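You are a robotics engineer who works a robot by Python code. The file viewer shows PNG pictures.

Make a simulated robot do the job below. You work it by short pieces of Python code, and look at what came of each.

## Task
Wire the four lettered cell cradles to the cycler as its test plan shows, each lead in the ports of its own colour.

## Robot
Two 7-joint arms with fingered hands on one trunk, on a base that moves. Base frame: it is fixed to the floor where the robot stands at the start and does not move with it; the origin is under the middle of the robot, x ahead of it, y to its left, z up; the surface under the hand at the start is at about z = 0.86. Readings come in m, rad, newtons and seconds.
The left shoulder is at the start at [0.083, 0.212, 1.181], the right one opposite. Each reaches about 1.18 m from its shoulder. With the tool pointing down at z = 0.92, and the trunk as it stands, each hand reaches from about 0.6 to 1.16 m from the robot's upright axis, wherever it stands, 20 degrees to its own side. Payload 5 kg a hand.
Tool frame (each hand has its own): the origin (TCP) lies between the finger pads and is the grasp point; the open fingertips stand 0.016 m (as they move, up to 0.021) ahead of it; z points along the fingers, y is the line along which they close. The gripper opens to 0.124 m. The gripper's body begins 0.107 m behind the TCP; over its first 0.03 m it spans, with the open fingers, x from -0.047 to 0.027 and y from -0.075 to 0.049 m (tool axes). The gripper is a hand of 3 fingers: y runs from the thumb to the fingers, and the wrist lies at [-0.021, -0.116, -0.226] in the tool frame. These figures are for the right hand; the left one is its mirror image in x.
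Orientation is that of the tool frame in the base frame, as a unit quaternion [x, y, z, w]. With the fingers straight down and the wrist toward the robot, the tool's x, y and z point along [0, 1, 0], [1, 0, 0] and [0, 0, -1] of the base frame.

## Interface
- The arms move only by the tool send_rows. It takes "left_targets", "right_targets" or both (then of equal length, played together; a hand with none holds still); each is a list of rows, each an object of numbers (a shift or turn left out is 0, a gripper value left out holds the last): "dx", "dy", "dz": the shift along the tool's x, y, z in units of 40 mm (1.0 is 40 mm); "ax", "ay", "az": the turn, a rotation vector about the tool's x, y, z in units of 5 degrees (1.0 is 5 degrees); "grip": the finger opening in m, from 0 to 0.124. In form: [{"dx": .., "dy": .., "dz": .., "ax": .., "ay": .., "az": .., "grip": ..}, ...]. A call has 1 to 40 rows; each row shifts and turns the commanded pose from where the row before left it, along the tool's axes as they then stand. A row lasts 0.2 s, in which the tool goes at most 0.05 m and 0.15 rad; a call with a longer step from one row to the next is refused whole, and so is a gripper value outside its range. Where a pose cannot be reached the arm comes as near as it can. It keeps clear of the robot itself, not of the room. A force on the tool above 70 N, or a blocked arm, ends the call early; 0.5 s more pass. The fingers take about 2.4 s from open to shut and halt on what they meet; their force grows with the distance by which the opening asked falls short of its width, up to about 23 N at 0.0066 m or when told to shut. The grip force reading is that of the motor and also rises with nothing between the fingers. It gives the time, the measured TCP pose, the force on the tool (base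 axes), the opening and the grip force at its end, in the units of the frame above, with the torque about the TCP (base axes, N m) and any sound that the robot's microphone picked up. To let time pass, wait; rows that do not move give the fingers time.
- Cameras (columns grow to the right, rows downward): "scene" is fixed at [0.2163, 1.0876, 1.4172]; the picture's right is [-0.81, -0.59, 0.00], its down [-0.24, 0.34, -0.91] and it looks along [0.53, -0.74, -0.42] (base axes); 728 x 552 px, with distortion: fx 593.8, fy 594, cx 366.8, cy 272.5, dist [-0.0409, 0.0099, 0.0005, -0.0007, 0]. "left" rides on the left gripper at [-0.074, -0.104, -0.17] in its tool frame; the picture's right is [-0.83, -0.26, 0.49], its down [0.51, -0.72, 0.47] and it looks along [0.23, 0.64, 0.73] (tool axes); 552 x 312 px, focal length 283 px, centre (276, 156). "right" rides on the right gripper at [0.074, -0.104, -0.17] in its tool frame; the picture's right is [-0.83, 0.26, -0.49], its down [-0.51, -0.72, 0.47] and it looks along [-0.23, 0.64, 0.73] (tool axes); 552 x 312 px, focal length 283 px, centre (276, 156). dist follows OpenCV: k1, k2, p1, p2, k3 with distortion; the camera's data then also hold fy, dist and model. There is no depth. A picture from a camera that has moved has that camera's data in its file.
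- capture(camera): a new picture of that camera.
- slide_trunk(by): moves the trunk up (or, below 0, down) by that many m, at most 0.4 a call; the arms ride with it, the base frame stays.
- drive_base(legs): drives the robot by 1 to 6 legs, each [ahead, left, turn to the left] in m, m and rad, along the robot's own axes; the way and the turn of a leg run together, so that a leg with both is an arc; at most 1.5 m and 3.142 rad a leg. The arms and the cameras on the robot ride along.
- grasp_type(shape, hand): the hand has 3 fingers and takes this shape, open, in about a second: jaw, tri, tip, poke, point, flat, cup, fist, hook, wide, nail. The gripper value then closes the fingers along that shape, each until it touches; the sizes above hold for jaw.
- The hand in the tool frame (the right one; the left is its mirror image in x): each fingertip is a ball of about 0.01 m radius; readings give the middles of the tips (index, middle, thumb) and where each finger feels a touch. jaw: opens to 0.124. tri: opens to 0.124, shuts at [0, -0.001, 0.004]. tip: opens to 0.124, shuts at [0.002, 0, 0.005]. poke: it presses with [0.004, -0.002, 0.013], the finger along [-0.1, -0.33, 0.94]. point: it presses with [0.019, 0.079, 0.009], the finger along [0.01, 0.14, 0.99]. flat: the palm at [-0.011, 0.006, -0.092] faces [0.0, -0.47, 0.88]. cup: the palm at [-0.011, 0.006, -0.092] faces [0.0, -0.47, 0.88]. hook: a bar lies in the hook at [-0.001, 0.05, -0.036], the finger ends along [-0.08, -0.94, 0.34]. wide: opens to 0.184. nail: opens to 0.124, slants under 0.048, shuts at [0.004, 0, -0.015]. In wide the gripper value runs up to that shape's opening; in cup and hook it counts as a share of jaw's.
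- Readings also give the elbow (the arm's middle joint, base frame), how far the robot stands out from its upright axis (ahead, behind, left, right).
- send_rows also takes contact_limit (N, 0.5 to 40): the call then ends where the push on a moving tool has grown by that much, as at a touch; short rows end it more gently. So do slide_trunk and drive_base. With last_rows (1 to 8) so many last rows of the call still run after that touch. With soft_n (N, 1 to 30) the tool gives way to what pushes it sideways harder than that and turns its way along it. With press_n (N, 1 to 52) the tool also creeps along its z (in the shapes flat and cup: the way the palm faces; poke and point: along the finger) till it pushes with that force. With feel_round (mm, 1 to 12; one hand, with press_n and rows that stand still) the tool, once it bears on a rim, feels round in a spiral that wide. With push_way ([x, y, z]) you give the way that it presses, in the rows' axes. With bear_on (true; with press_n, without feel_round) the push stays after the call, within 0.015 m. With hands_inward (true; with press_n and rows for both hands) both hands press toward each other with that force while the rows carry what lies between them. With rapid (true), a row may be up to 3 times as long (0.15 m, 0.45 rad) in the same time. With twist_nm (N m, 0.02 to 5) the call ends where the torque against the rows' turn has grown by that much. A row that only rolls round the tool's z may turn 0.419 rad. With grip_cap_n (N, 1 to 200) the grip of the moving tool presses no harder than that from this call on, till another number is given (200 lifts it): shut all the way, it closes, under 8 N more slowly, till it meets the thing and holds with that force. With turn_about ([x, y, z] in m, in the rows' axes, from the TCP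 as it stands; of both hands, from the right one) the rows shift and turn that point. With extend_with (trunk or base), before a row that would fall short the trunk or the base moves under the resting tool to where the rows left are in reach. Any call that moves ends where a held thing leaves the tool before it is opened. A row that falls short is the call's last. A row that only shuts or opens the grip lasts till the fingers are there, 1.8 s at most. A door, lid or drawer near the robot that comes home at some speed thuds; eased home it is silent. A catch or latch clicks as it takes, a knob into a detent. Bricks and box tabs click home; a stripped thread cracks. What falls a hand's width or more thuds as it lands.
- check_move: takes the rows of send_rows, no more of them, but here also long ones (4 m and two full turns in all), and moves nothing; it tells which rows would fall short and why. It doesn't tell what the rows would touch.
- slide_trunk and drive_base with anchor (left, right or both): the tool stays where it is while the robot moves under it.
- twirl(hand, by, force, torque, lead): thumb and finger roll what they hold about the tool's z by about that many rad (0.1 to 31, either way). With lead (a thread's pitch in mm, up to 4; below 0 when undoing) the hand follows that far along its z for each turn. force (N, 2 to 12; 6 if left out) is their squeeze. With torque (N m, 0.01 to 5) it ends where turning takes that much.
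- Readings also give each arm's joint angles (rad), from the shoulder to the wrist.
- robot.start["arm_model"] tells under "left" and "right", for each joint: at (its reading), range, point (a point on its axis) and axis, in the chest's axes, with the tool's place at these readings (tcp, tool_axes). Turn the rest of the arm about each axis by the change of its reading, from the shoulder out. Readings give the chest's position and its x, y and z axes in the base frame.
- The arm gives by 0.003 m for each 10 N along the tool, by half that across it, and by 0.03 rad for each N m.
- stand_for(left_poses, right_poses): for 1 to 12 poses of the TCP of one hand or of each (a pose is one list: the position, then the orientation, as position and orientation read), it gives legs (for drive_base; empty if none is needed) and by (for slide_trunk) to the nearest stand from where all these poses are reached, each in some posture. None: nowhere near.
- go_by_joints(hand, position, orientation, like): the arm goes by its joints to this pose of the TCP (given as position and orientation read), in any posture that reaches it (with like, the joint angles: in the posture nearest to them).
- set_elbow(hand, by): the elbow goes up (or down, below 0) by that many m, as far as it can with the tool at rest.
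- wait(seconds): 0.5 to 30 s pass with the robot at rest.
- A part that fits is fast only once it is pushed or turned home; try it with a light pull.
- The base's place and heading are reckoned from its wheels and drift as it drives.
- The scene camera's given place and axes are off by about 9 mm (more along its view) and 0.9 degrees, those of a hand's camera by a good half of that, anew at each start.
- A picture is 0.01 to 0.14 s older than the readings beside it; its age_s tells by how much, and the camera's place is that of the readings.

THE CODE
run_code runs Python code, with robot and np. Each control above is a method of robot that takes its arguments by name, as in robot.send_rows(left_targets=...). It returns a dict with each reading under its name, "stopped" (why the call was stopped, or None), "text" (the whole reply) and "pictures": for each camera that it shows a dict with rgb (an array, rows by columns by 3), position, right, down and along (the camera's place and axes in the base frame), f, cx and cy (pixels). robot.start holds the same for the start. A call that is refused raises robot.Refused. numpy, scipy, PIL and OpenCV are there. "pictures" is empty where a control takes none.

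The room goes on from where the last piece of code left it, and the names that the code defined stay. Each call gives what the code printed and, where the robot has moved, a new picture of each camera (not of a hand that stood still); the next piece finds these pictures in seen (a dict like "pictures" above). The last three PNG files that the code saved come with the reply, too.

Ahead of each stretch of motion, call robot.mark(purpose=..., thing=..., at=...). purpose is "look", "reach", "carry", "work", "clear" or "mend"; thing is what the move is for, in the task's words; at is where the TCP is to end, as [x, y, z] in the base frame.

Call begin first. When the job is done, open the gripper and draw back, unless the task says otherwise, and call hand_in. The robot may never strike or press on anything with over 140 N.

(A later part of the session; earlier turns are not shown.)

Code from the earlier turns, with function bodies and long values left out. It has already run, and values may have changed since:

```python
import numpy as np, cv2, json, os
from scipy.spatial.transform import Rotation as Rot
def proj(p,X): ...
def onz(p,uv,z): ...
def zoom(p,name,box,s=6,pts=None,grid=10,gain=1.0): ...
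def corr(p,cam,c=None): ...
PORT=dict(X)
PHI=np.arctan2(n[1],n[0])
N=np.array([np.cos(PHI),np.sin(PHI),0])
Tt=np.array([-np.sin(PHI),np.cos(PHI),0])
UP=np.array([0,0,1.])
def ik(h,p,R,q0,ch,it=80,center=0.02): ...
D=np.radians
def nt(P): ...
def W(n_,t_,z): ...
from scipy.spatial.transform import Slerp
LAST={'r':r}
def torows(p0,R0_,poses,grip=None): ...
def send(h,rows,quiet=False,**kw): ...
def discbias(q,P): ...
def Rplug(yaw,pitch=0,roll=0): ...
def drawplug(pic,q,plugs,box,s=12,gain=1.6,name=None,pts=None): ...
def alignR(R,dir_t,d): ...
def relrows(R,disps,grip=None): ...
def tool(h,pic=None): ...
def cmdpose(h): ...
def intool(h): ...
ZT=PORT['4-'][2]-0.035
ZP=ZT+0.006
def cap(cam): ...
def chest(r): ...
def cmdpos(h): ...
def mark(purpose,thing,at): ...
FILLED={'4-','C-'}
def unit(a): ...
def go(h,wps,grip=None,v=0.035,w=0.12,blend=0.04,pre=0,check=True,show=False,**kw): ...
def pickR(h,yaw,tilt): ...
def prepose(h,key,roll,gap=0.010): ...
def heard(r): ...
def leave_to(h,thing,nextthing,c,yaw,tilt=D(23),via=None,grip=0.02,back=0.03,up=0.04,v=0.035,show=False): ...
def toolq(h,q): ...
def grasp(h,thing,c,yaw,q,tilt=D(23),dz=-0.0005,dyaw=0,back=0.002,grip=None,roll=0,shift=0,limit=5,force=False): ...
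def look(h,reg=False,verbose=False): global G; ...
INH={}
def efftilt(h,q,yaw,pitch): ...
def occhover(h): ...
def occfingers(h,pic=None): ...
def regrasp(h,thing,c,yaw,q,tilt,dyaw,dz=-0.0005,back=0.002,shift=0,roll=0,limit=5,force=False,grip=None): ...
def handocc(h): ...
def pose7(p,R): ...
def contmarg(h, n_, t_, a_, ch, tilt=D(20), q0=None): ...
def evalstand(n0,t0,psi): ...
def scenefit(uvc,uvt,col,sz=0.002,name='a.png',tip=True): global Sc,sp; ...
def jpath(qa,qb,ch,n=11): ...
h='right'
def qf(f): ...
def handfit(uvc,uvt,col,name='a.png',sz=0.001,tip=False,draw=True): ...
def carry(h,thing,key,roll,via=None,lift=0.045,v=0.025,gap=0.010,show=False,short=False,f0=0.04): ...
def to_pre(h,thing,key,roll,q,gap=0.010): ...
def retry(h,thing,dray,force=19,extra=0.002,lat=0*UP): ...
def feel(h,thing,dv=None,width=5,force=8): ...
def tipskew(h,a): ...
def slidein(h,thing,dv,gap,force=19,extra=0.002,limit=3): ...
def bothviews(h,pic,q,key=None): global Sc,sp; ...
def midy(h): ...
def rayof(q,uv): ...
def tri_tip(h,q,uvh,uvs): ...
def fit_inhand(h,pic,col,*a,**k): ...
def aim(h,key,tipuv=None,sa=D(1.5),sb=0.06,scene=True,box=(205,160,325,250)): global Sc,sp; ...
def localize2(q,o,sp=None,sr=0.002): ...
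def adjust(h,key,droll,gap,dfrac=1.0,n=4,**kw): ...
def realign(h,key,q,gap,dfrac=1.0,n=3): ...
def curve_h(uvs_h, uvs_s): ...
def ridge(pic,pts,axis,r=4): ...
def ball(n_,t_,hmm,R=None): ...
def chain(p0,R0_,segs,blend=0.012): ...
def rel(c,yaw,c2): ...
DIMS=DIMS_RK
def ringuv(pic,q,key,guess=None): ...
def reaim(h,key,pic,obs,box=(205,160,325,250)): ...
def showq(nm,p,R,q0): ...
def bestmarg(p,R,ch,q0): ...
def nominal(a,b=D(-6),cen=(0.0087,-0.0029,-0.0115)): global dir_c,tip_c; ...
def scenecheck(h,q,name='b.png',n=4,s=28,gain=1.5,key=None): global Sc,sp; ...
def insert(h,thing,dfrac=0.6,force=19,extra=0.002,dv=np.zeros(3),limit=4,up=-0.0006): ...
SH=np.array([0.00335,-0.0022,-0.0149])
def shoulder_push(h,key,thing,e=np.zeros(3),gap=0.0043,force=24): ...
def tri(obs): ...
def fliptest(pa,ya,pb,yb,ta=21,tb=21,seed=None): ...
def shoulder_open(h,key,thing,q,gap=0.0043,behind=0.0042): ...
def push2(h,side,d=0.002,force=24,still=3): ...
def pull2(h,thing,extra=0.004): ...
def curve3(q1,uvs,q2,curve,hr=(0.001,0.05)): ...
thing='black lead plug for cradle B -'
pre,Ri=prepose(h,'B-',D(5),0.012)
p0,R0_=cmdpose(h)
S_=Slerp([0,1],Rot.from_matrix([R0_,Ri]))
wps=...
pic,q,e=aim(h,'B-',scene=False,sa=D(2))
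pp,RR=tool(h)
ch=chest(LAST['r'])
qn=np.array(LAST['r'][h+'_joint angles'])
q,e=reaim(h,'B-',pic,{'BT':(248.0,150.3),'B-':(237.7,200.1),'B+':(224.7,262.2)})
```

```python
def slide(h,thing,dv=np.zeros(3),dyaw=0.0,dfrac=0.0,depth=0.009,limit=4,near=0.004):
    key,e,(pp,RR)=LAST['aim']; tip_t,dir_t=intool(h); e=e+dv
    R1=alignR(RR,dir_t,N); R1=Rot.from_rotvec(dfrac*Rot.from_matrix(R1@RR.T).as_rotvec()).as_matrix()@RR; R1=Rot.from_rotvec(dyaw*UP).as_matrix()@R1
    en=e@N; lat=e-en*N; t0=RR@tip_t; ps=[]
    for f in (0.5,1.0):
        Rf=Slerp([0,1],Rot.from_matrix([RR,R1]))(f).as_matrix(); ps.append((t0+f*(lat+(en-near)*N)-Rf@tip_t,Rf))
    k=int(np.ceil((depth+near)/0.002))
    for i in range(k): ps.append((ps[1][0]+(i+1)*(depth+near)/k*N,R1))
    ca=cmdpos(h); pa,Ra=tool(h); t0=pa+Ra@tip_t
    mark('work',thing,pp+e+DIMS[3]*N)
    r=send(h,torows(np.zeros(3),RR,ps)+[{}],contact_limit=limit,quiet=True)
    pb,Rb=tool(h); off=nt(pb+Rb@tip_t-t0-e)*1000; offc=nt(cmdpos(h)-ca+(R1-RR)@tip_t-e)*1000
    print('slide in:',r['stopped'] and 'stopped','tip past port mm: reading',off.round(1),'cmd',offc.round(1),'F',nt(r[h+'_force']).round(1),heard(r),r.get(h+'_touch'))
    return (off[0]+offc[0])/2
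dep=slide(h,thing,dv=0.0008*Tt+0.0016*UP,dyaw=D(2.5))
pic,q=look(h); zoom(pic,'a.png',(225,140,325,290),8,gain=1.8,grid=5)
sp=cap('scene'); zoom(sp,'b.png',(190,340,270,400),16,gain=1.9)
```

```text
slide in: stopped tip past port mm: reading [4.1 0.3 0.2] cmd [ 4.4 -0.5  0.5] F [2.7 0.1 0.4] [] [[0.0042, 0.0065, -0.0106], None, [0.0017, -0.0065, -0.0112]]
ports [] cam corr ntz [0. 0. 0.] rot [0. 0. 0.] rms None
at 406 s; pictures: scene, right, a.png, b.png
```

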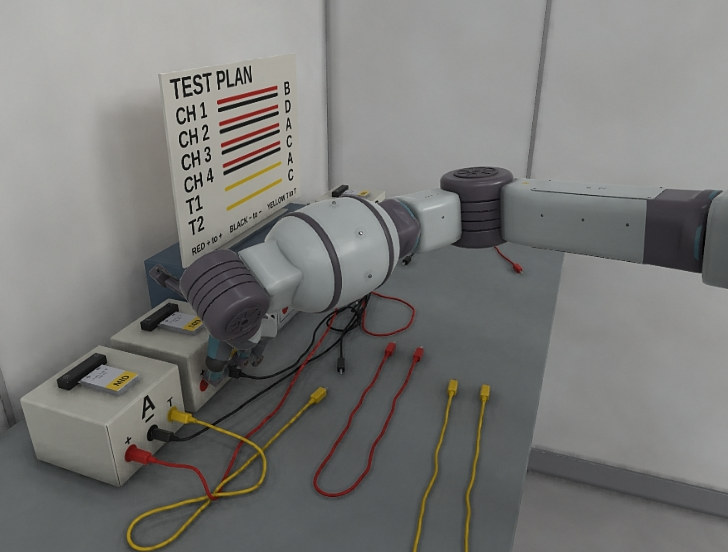

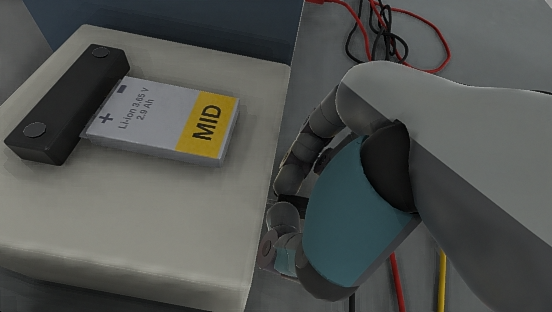

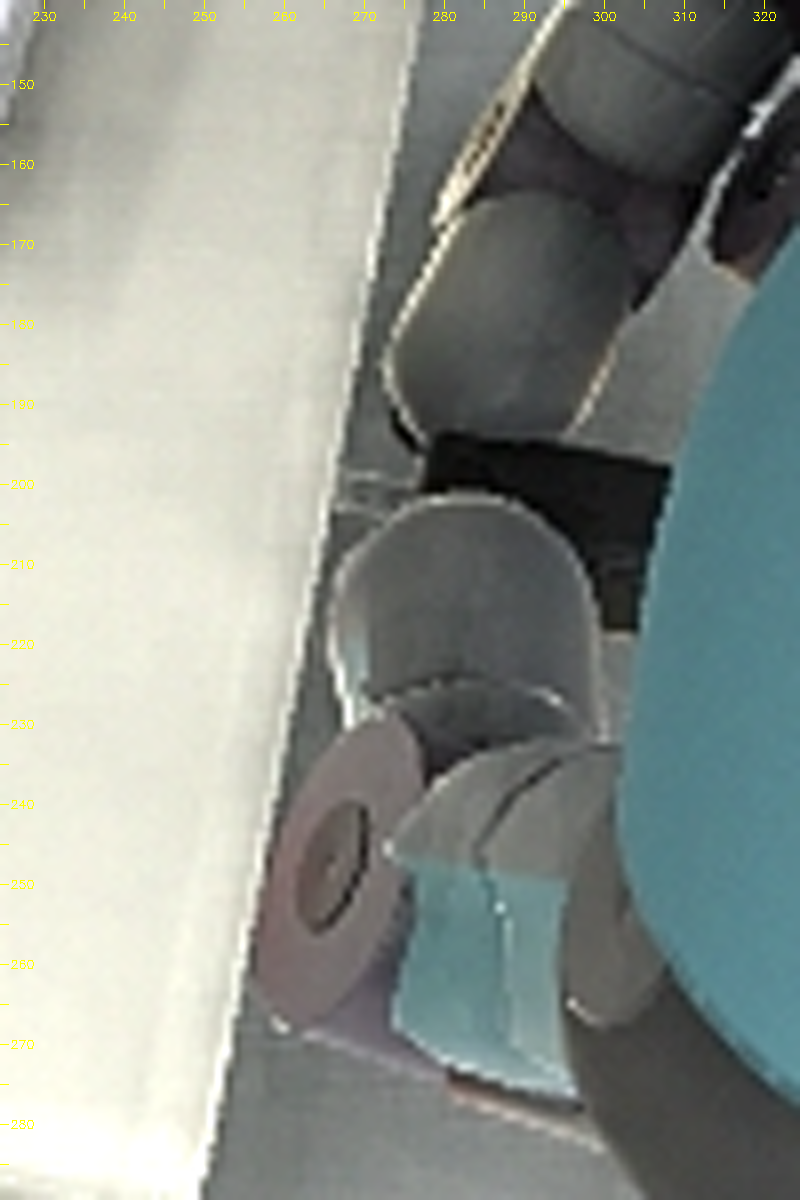

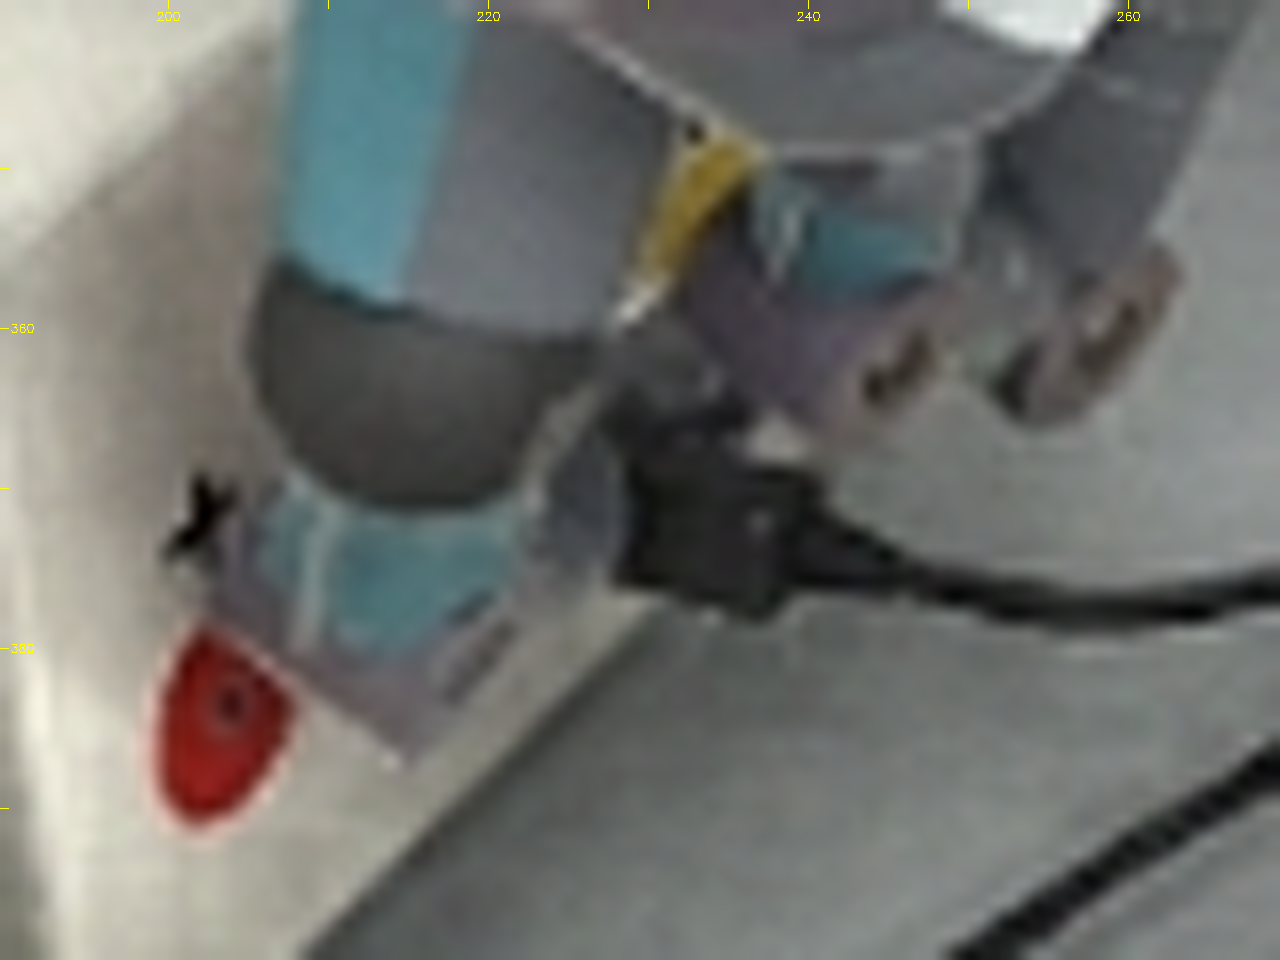

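```python
pp0,RR=tool(h)
r=send(h,relrows(RR,[0.002*N,0.002*N,0.0015*N,0*N,0*N]),press_n=8,push_way=[float(v) for v in RR.T@N],quiet=True)
print('F',nt(r[h+'_mean force']).round(1),'moved',(nt(tool(h)[0]-pp0)*1000).round(1),r.get(h+'_touch'),r[h+'_fingertips'],heard(r))
pic,q=look(h); zoom(pic,'a.png',(225,140,325,290),8,gain=1.8,grid=5)
sp=cap('scene'); Sc=corr(sp,'scene')
drawplug(sp,Sc,[(PORT['B-']-(0.0135+g_)*N,Rplug(PHI,0,0)) for g_ in (0.006,)],(205,350,265,392),22,gain=1.9,name='b.png')
```

```text
F [-8.4 -1.2  0.6] moved [ 3.8  1.  -0.5] [[0.0025, 0.0067, -0.01], None, [0.0017, -0.0073, -0.0109]] [[0.0052, 0.0126, -0.0129], [-0.0128, -0.0023, -0.0721], [0.0026, -0.0138, -0.0165]] []
ports [] cam corr ntz [0. 0. 0.] rot [0. 0. 0.] rms None
at 407 s; pictures: scene, right, a.png, b.png
```

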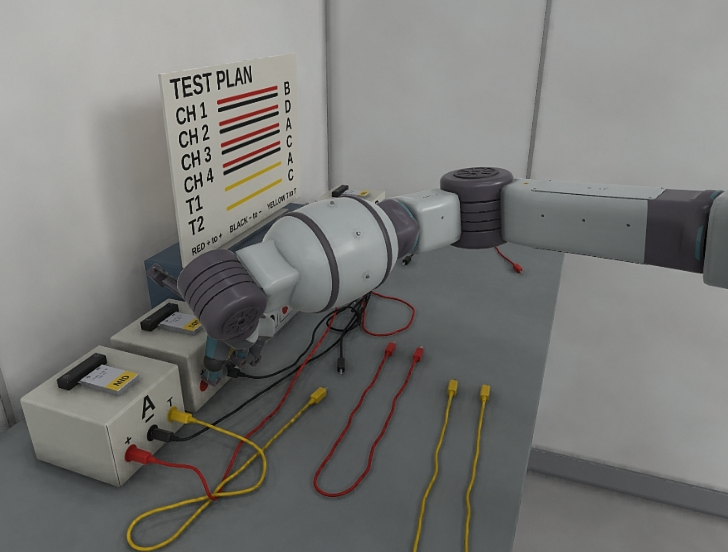

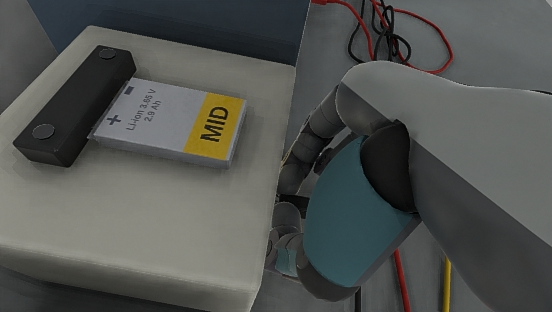

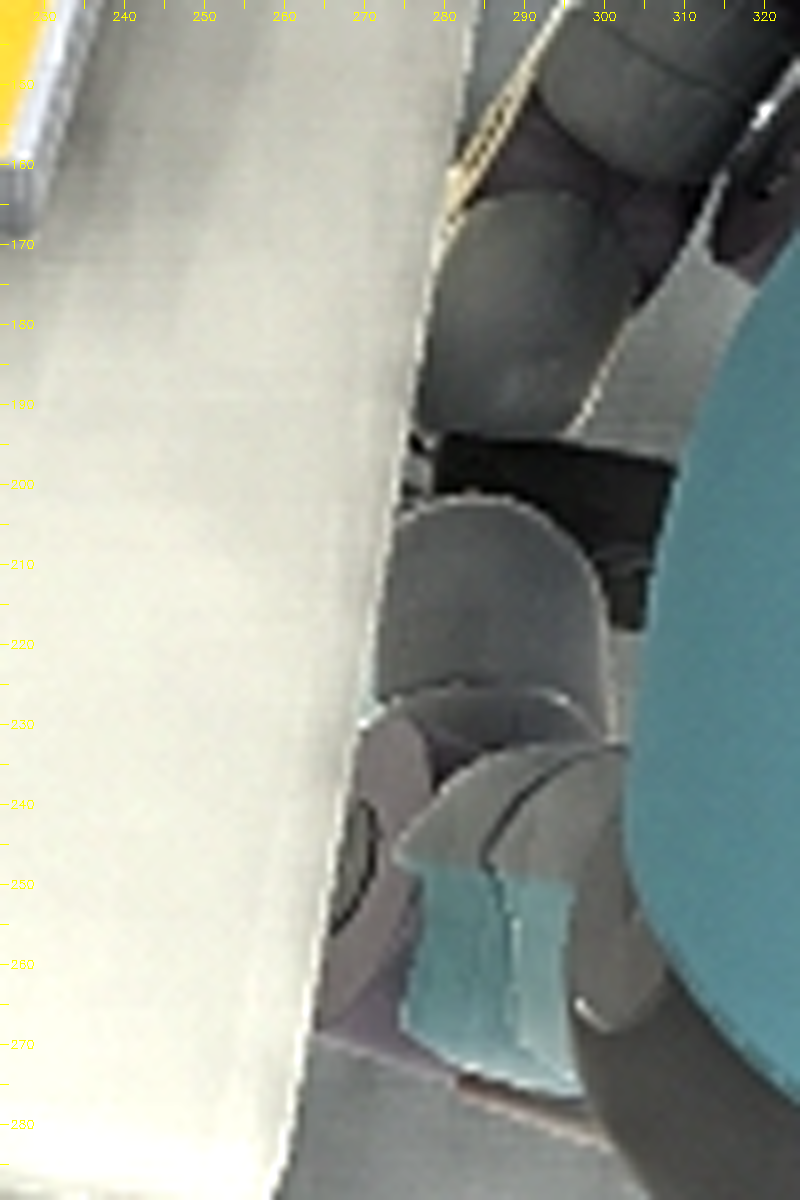

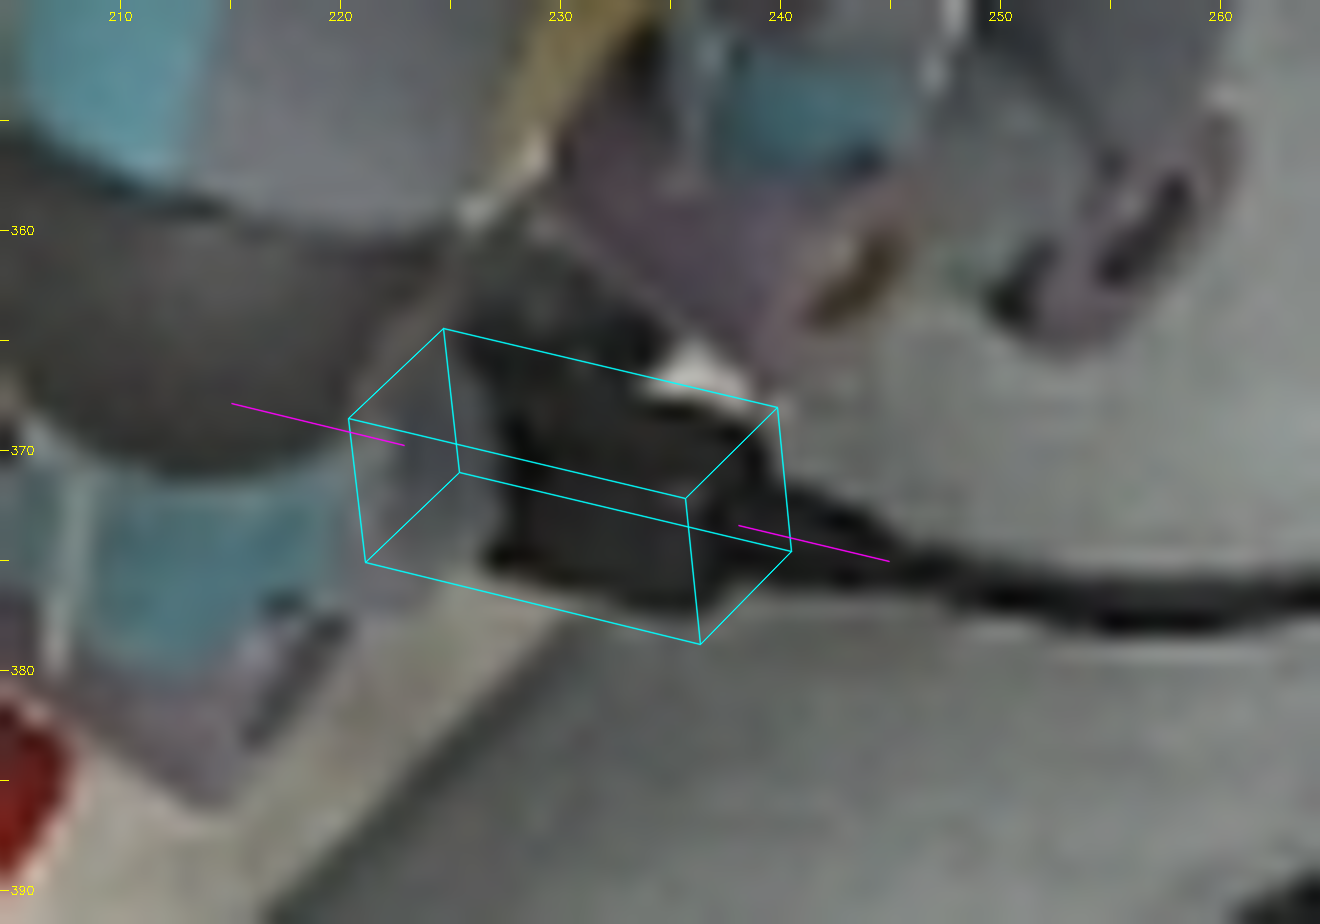

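```python
def shoulder_open(h,key,thing,q,gap=0.0043,behind=0.0042,rear=None):
    pp,RR=toolq(h,q); pm,Rm_=tool(h); pc=cmdpose(h)[0]; f=nt(LAST['r'][h+'_force'])[0]
    load=(pc-pm) if f<-3 else np.zeros(3)
    s=RR@np.array([0.0027,0.039,0.0015]); s/=np.linalg.norm(s); s2=s-(s@N)*N; s2/=np.linalg.norm(s2)
    ax=np.cross(s,s2); R1=Rot.from_rotvec(ax).as_matrix()@RR
    if rear is None: rear=PORT[key]-(gap+0.027)*N
    tgt=rear-behind*N-0.0008*UP-R1@SH
    un=-((load@N)+0.0002)*N if f<-3 else 0*N
    st=pp+load+un
    print('unload',(nt(un)*1000).round(1),'then',(nt(tgt-st)*1000).round(1),'turn',np.degrees(np.linalg.norm(ax)).round(1))
    mark('work',thing+', regrip behind its shoulders',tgt)
    S_=Slerp([0,1],Rot.from_matrix([RR,R1]))
    rows=(relrows(RR,[un/2,un/2]) if f<-3 else [])+[{'grip':0.018}]
    rows+=torows(st,RR,[(st+RR@SH+(tgt+R1@SH-st-RR@SH)*k-S_(k).as_matrix()@SH,S_(k).as_matrix()) for k in (0.25,0.5,0.75,1.0)])+[{}]
    tx=robot.check_move(**{h+'_targets':rows})['text']
    if not tx.startswith('every'): print(tx); raise RuntimeError('reach')
    r=send(h,rows,grip_cap_n=200,quiet=True)
    pic,q=look(h); pp,RR=toolq(h,q); e=tgt-pp
    print('left to go mm',(nt(e)*1000).round(1),'rear expected px',proj(q,rear)[0].round(1))
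    zoom(pic,'b.png',(205,150,325,250),9,gain=1.7,grid=5,pts=proj(q,np.array([PORT[key],PORT[key]-gap*N,PORT[key]-(gap+0.027)*N])))
    return pic,q,e
pp,RR=toolq(h,q); I=INH[h]; rear=pp+RR@(I['x'][:3]-0.0135*I['R'][:,0])-0.0005*N
print('rear rel port',(nt(rear-PORT['B-'])*1000).round(1))
pic,q,e=shoulder_open(h,'B-',thing,q,gap=0.006,rear=rear)
sp=cap('scene'); Sc=corr(sp,'scene')
pp,RR=toolq(h,q)
zoom(sp,'a.png',(205,340,275,395),20,gain=1.9,grid=5,pts=proj(Sc,np.array([PORT['B-']-0.033*N,PORT['B-']-0.045*N])))
```

```text
rear rel port [-31.    1.1   1.8]
unload [-4.2 -0.  -0. ] then [-24.6  -0.5  -1.6] turn 2.8
ports ['B+'] cam corr ntz [-0.8  0.3 -0. ] rot [ 0.1  0.1 -0. ] rms 0.01
left to go mm [2.  0.1 0.6] rear expected px [278.2 200.7]
at 410 s; pictures: scene, right, b.png, a.png
```

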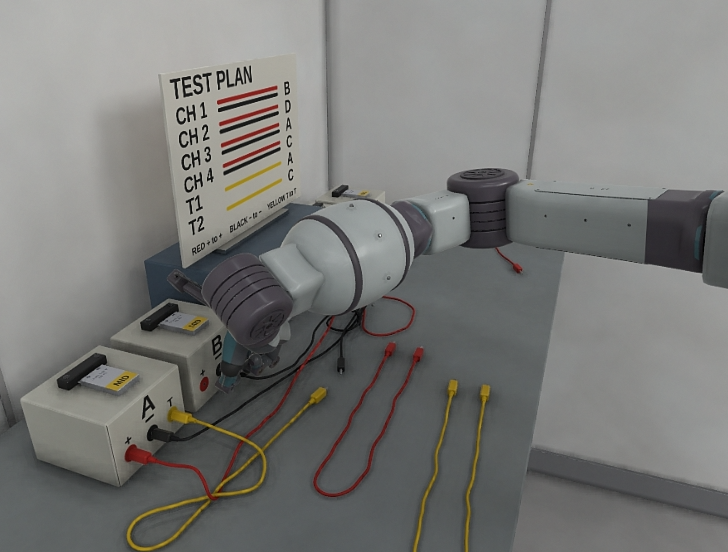

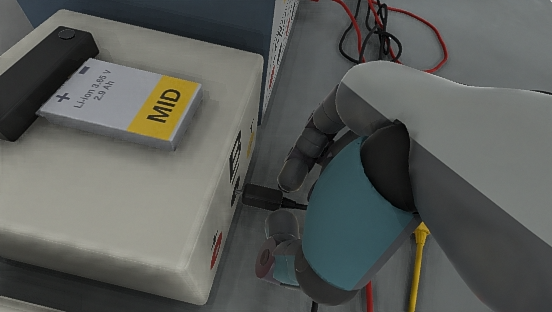

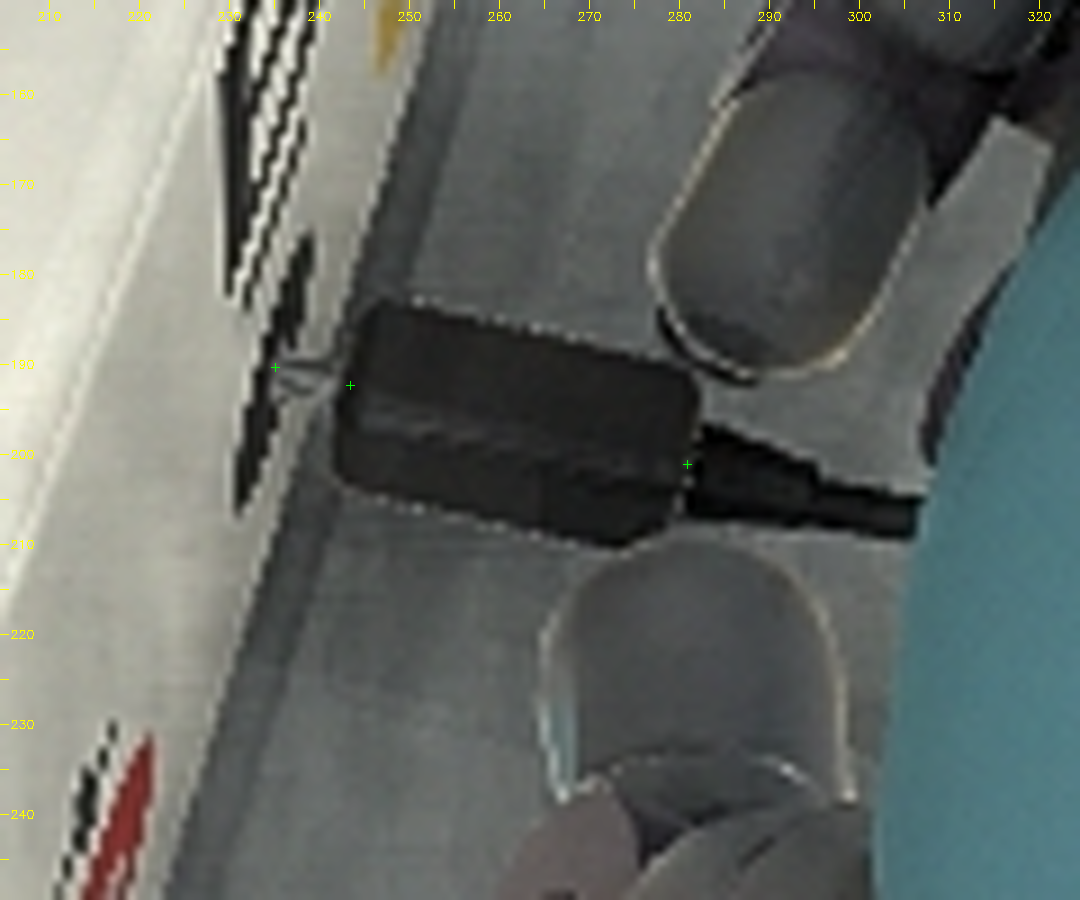

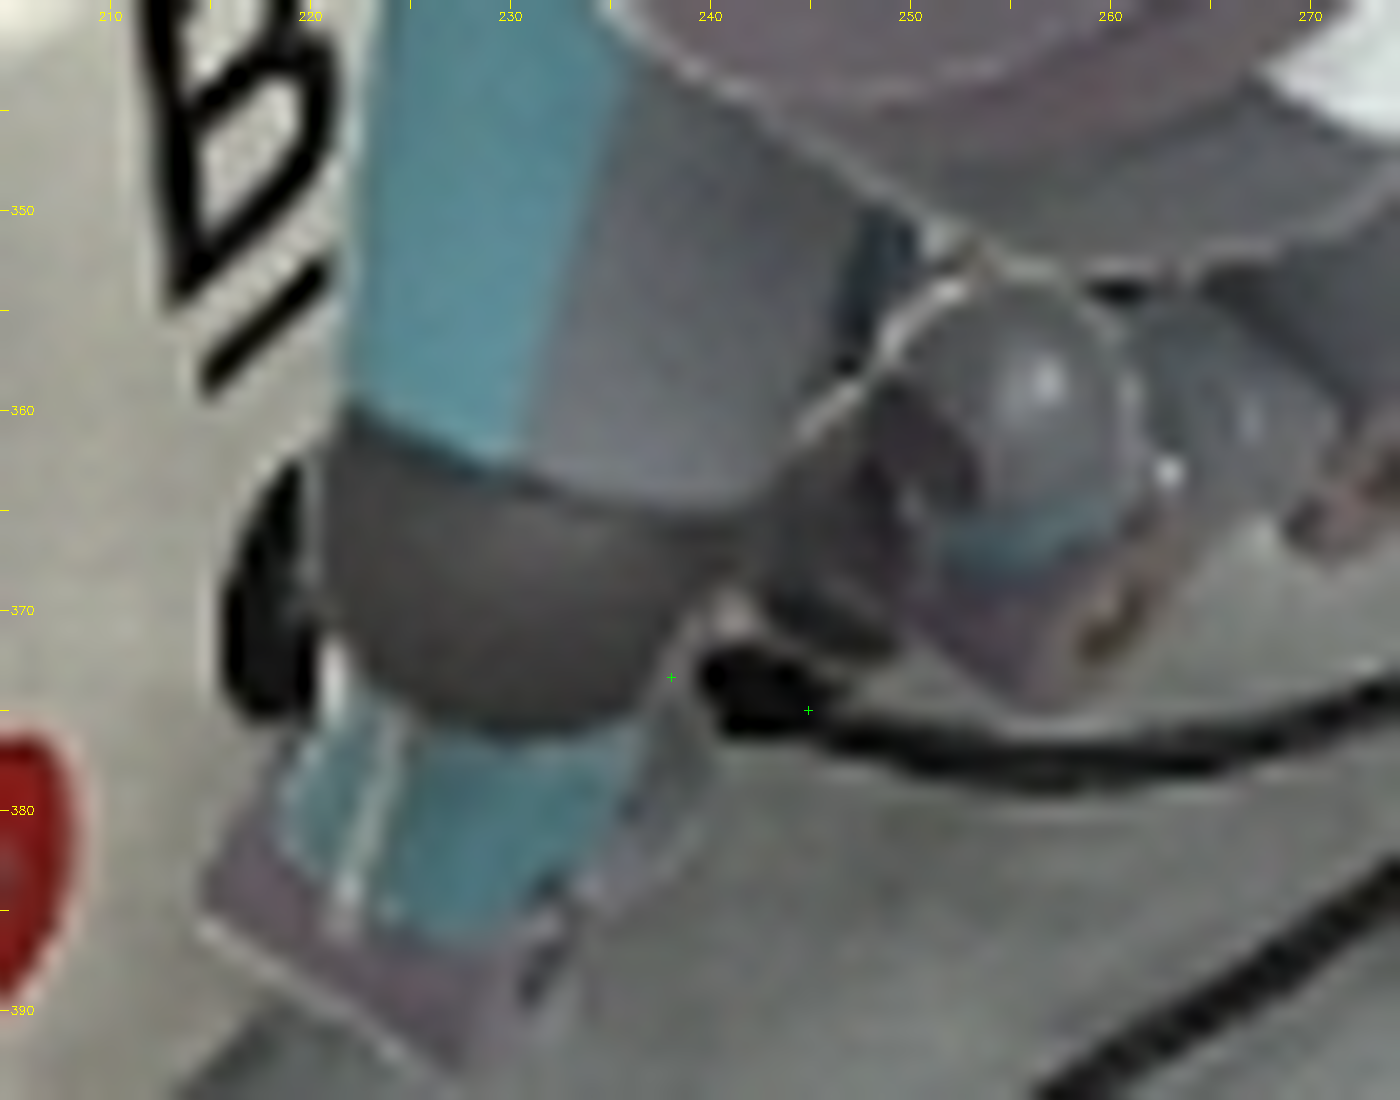

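```python
def shoulder_push(h,key,thing,e=np.zeros(3),gap=0.0043,force=24,side=0.0008):
    pp,RR=tool(h); mark('work',thing,pp+(gap+0.001)*N)
    rows=(relrows(RR,[e]) if np.linalg.norm(e)>0.0012 else [])+[{'grip':0.0},{}]
    r=send(h,rows,grip_cap_n=200,quiet=True); print('closed w',r[h+'_grip_width'],'F',nt(r[h+'_force']).round(1),heard(r))
    if not heard(r):
        pp,RR=tool(h); dv=(gap+0.002)*N-0.0006*UP+side*Tt
        r=send(h,relrows(RR,[dv/3]*3+[0*UP]*3),press_n=force,push_way=[float(v) for v in RR.T@N],quiet=True)
        print('push: F',nt(r[h+'_mean force']).round(1),'last',nt(r[h+'_force']).round(1),'moved mm',(nt(tool(h)[0]-pp)*1000).round(1),'w',r[h+'_grip_width'],r['stopped'],heard(r))
    if not heard(r): return False
    pull2(h,thing,extra=0.002); FILLED.add(key); return True
ok=shoulder_push(h,'B-',thing,gap=0.0055,side=0.0); print(ok)
pic,q=look(h)
zoom(pic,'b.png',(205,150,325,250),9,gain=1.7,grid=5,pts=proj(q,np.array([PORT['B-'],PORT['B-']-0.027*N])))
acc=np.mean([cap('scene')['rgb'].astype(float) for i in range(4)],0); sp=cap('scene'); Sc=corr(sp,'scene'); sp=dict(sp); sp['rgb']=acc.astype(np.uint8)
zoom(sp,'a.png',(360,205,540,300),8,gain=1.8)
```

```text
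closed w 0.0049 F [-0.1 -0.3  1.2] []
push: F [-18.3  -1.9   0.7] last [-20.8  -3.2   0.1] moved mm [ 8.2 -0.9 -0.4] w 0.0057 None ['heard: snap']
pull: F [ 0.2 -1.9  0.2] last [-1.3 -1.8 -0.5] moved mm [-11.   -1.6  -1.9] w 0.0014 []
True
ports ['B+', '1-'] cam corr ntz [-1.4 -0.8 -0.3] rot [1.9 0.1 0.2] rms 0.15
at 415 s; pictures: scene, right, b.png, a.png
```

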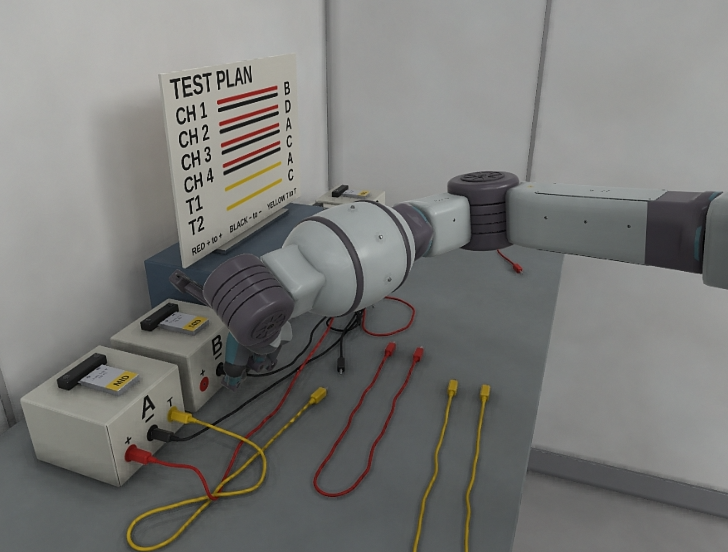

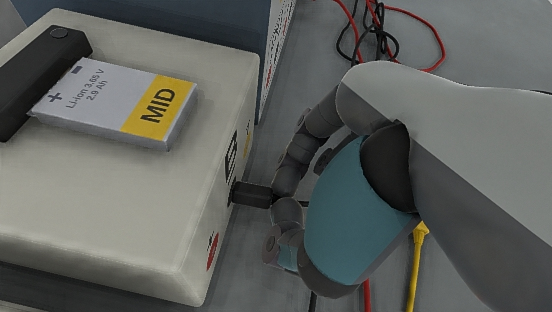

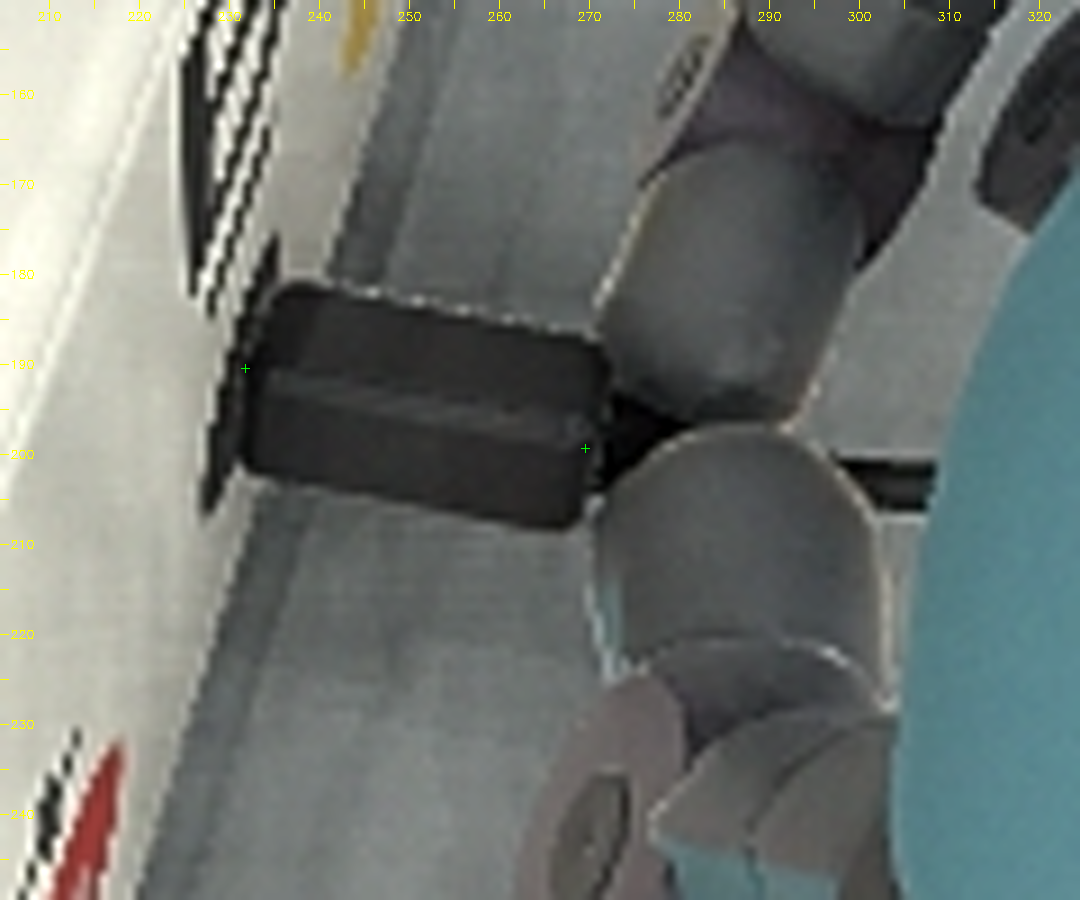

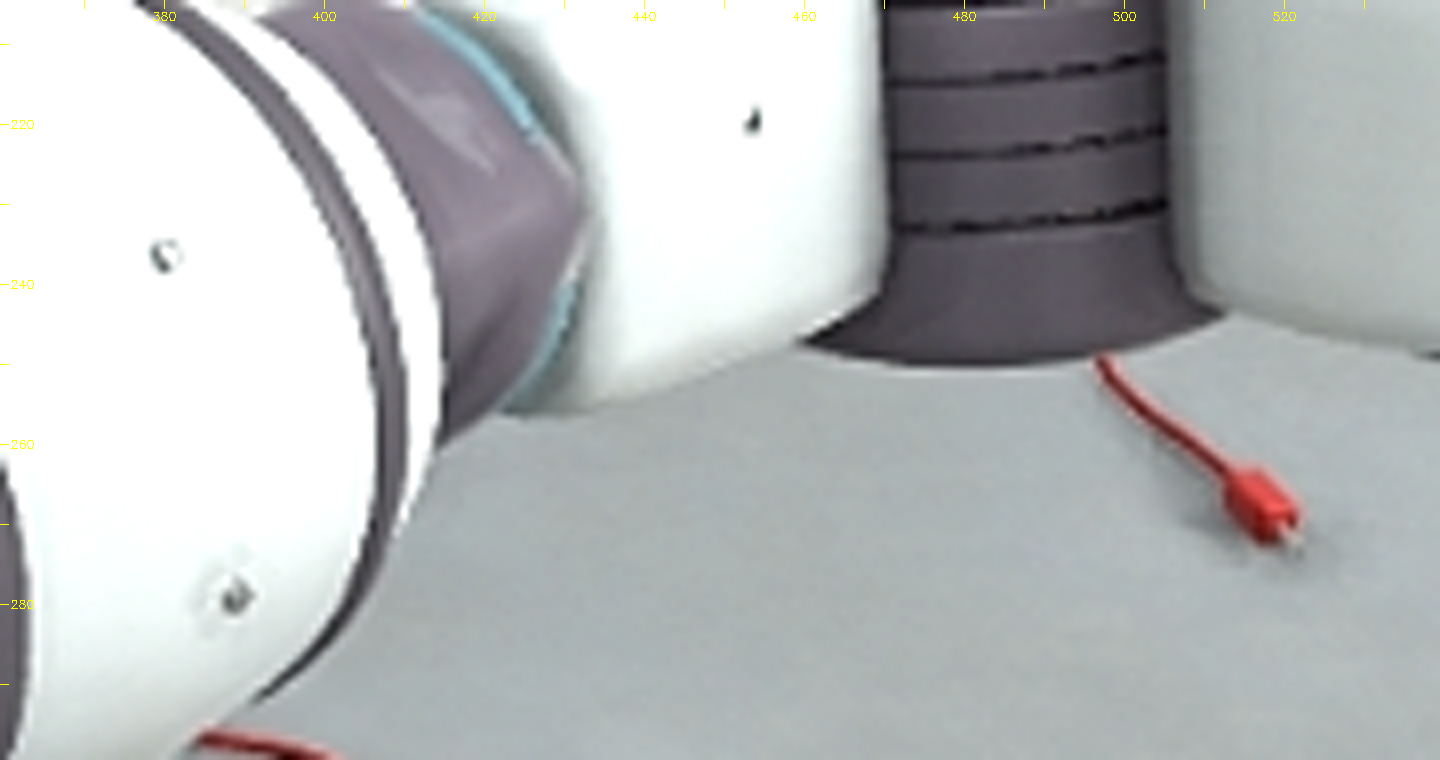

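```python
Y0=-0.0023
c=W(0.851,-0.222,ZP); yaw=PHI+D(76); TILT=D(21)
R0_=cmdpose(h)[1]; Rg=pickR(h,yaw,TILT); S_=Slerp([0,1],Rot.from_matrix([R0_,Rg]))
r=leave_to(h,thing,'black lead from cradle D, plug for CH2 -',c,yaw,TILT,via=[(W(0.885,0.27,0.955),S_(0.3).as_matrix()),(W(0.85,-0.14,0.95),S_(0.9).as_matrix())],back=0.028,up=0.035,v=0.04)
pic,q=look(h)
uv=proj(q,np.array([c,c+0.0277*unit(yaw)])); print(uv)
zoom(pic,'a.png',(170,160,320,280),8,gain=1.8,pts=uv)
sp=cap('scene'); zoom(sp,'b.png',(200,200,540,420),4,gain=1.7)
```

```text
t 420.4 stop: None | ntz [ 0.8497 -0.2529  0.8865] F ntz [-0.3 -0.1 -1. ] M [0.0, 0.02, 0.02] w 0.0216 gf 0.1
   q [1.997, 1.421, -1.614, 1.389, 1.799, -0.695, 0.25] elbow [ 0.27 -0.23  1.16] tips [[0.0053, 0.02, -0.0138], [-0.0132, -0.0043, -0.0573], [0.0035, -0.0212, -0.017]]
   > right joints allow a turn about the tool's z of: [2.618, -1.571]
ports ['CT'] cam corr ntz [-0.2 -0.9  0. ] rot [-0.1  0.  -0.2] rms 0.01
[[237.6074 220.9655]
 [202.9409 213.603 ]]
at 420 s; pictures: scene, right, a.png, b.png
```

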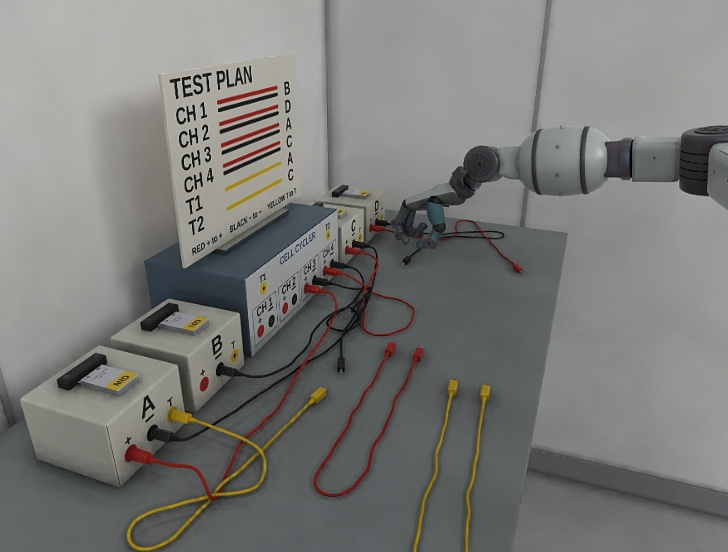

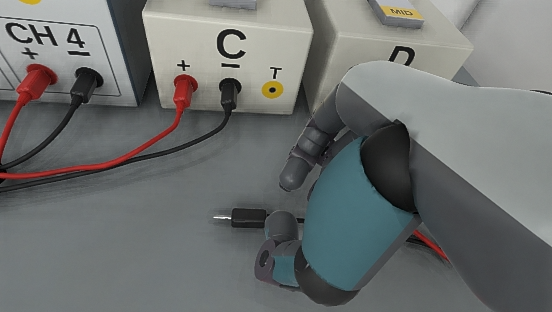

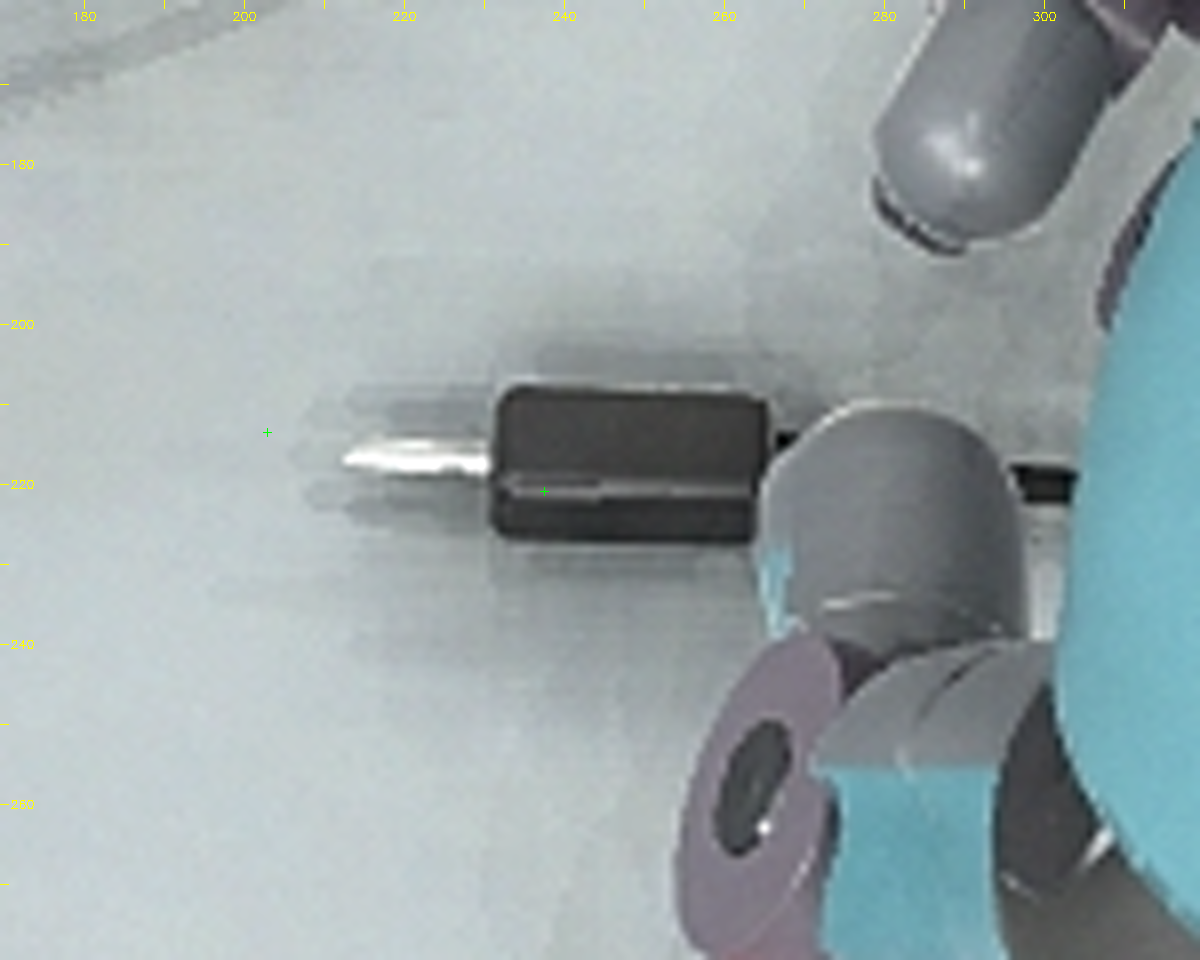

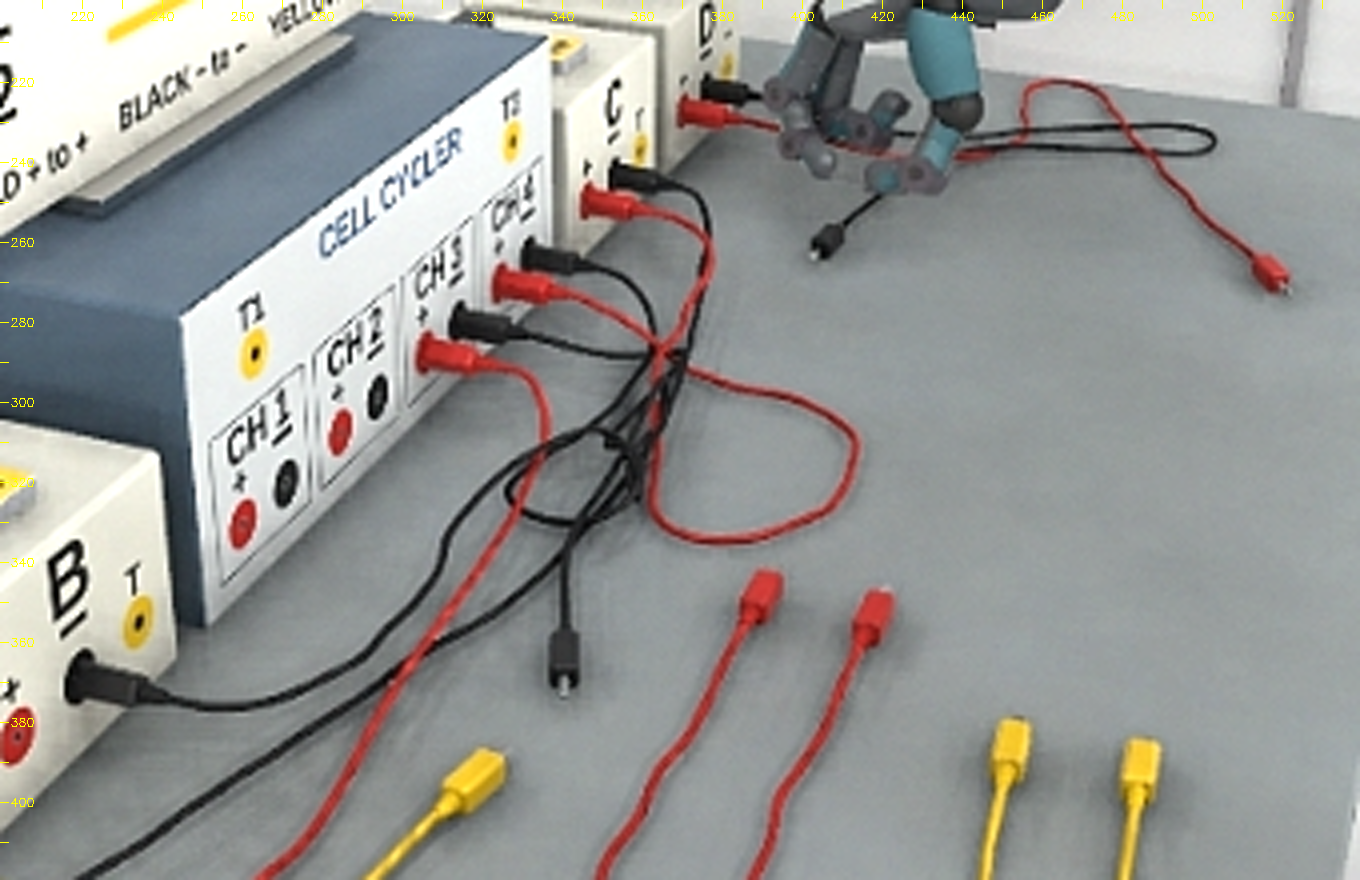

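```python
def byhand(q,tip,front,rear=None):
    tp,fr=[np.array(onz(q,u,ZP)).reshape(3) for u in (tip,front)]
    d=tp-(fr if rear is None else np.array(onz(q,rear,ZP)).reshape(3)); yaw=np.arctan2(d[1],d[0]); c=fr-0.0135*unit(yaw)
    print('centre',nt(c).round(4),'heading',np.degrees(yaw-PHI).round(1),'pin mm',(np.linalg.norm(tp-fr)*1000).round(1)); return c,yaw
c,yaw=byhand(q,(212,216.6),(231.3,217),(305,220.3))
c[2]=ZT+0.0066
thing='black lead from cradle D, plug for CH2 -'
ok=grasp(h,thing,c,yaw,q,TILT,back=0.0035,dz=-0.0005,dyaw=D(1),shift=0.0005)
pic,q=look(h)
a0=efftilt(h,q,yaw,D(-1)); print('eff tilt',np.degrees(a0),'skew',np.degrees(tipskew(h,a0)))
zoom(pic,'a.png',(205,160,325,250),10,gain=1.8,grid=5)
```

```text
centre [ 0.8537 -0.2306  0.8673] heading 86.6 pin mm 14.9
descent: None err mm [-0.3  1.6  0.1] F [-0.4 -1.7  2.9] touch [None, None, [-0.0023, -0.0174, -0.0078]] elbow [ 0.29 -0.22  1.15]
closed: w 0.0097 gf 6.8 F [-0.6 -0.2  2. ] touch [[0.0035, 0.0046, -0.0124], None, [0.0033, -0.0075, -0.015]] tips [[0.0064, 0.0132, -0.0154], [-0.0126, -0.0037, -0.0625], [0.0046, -0.0158, -0.018]]
ports ['CT'] cam corr ntz [ 0.4 -0.8  0. ] rot [-0.1 -0.1 -0.2] rms 0.02
eff tilt 21.75144889773464 skew -5.1924440946217665
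at 424 s; pictures: scene, right, a.png
```

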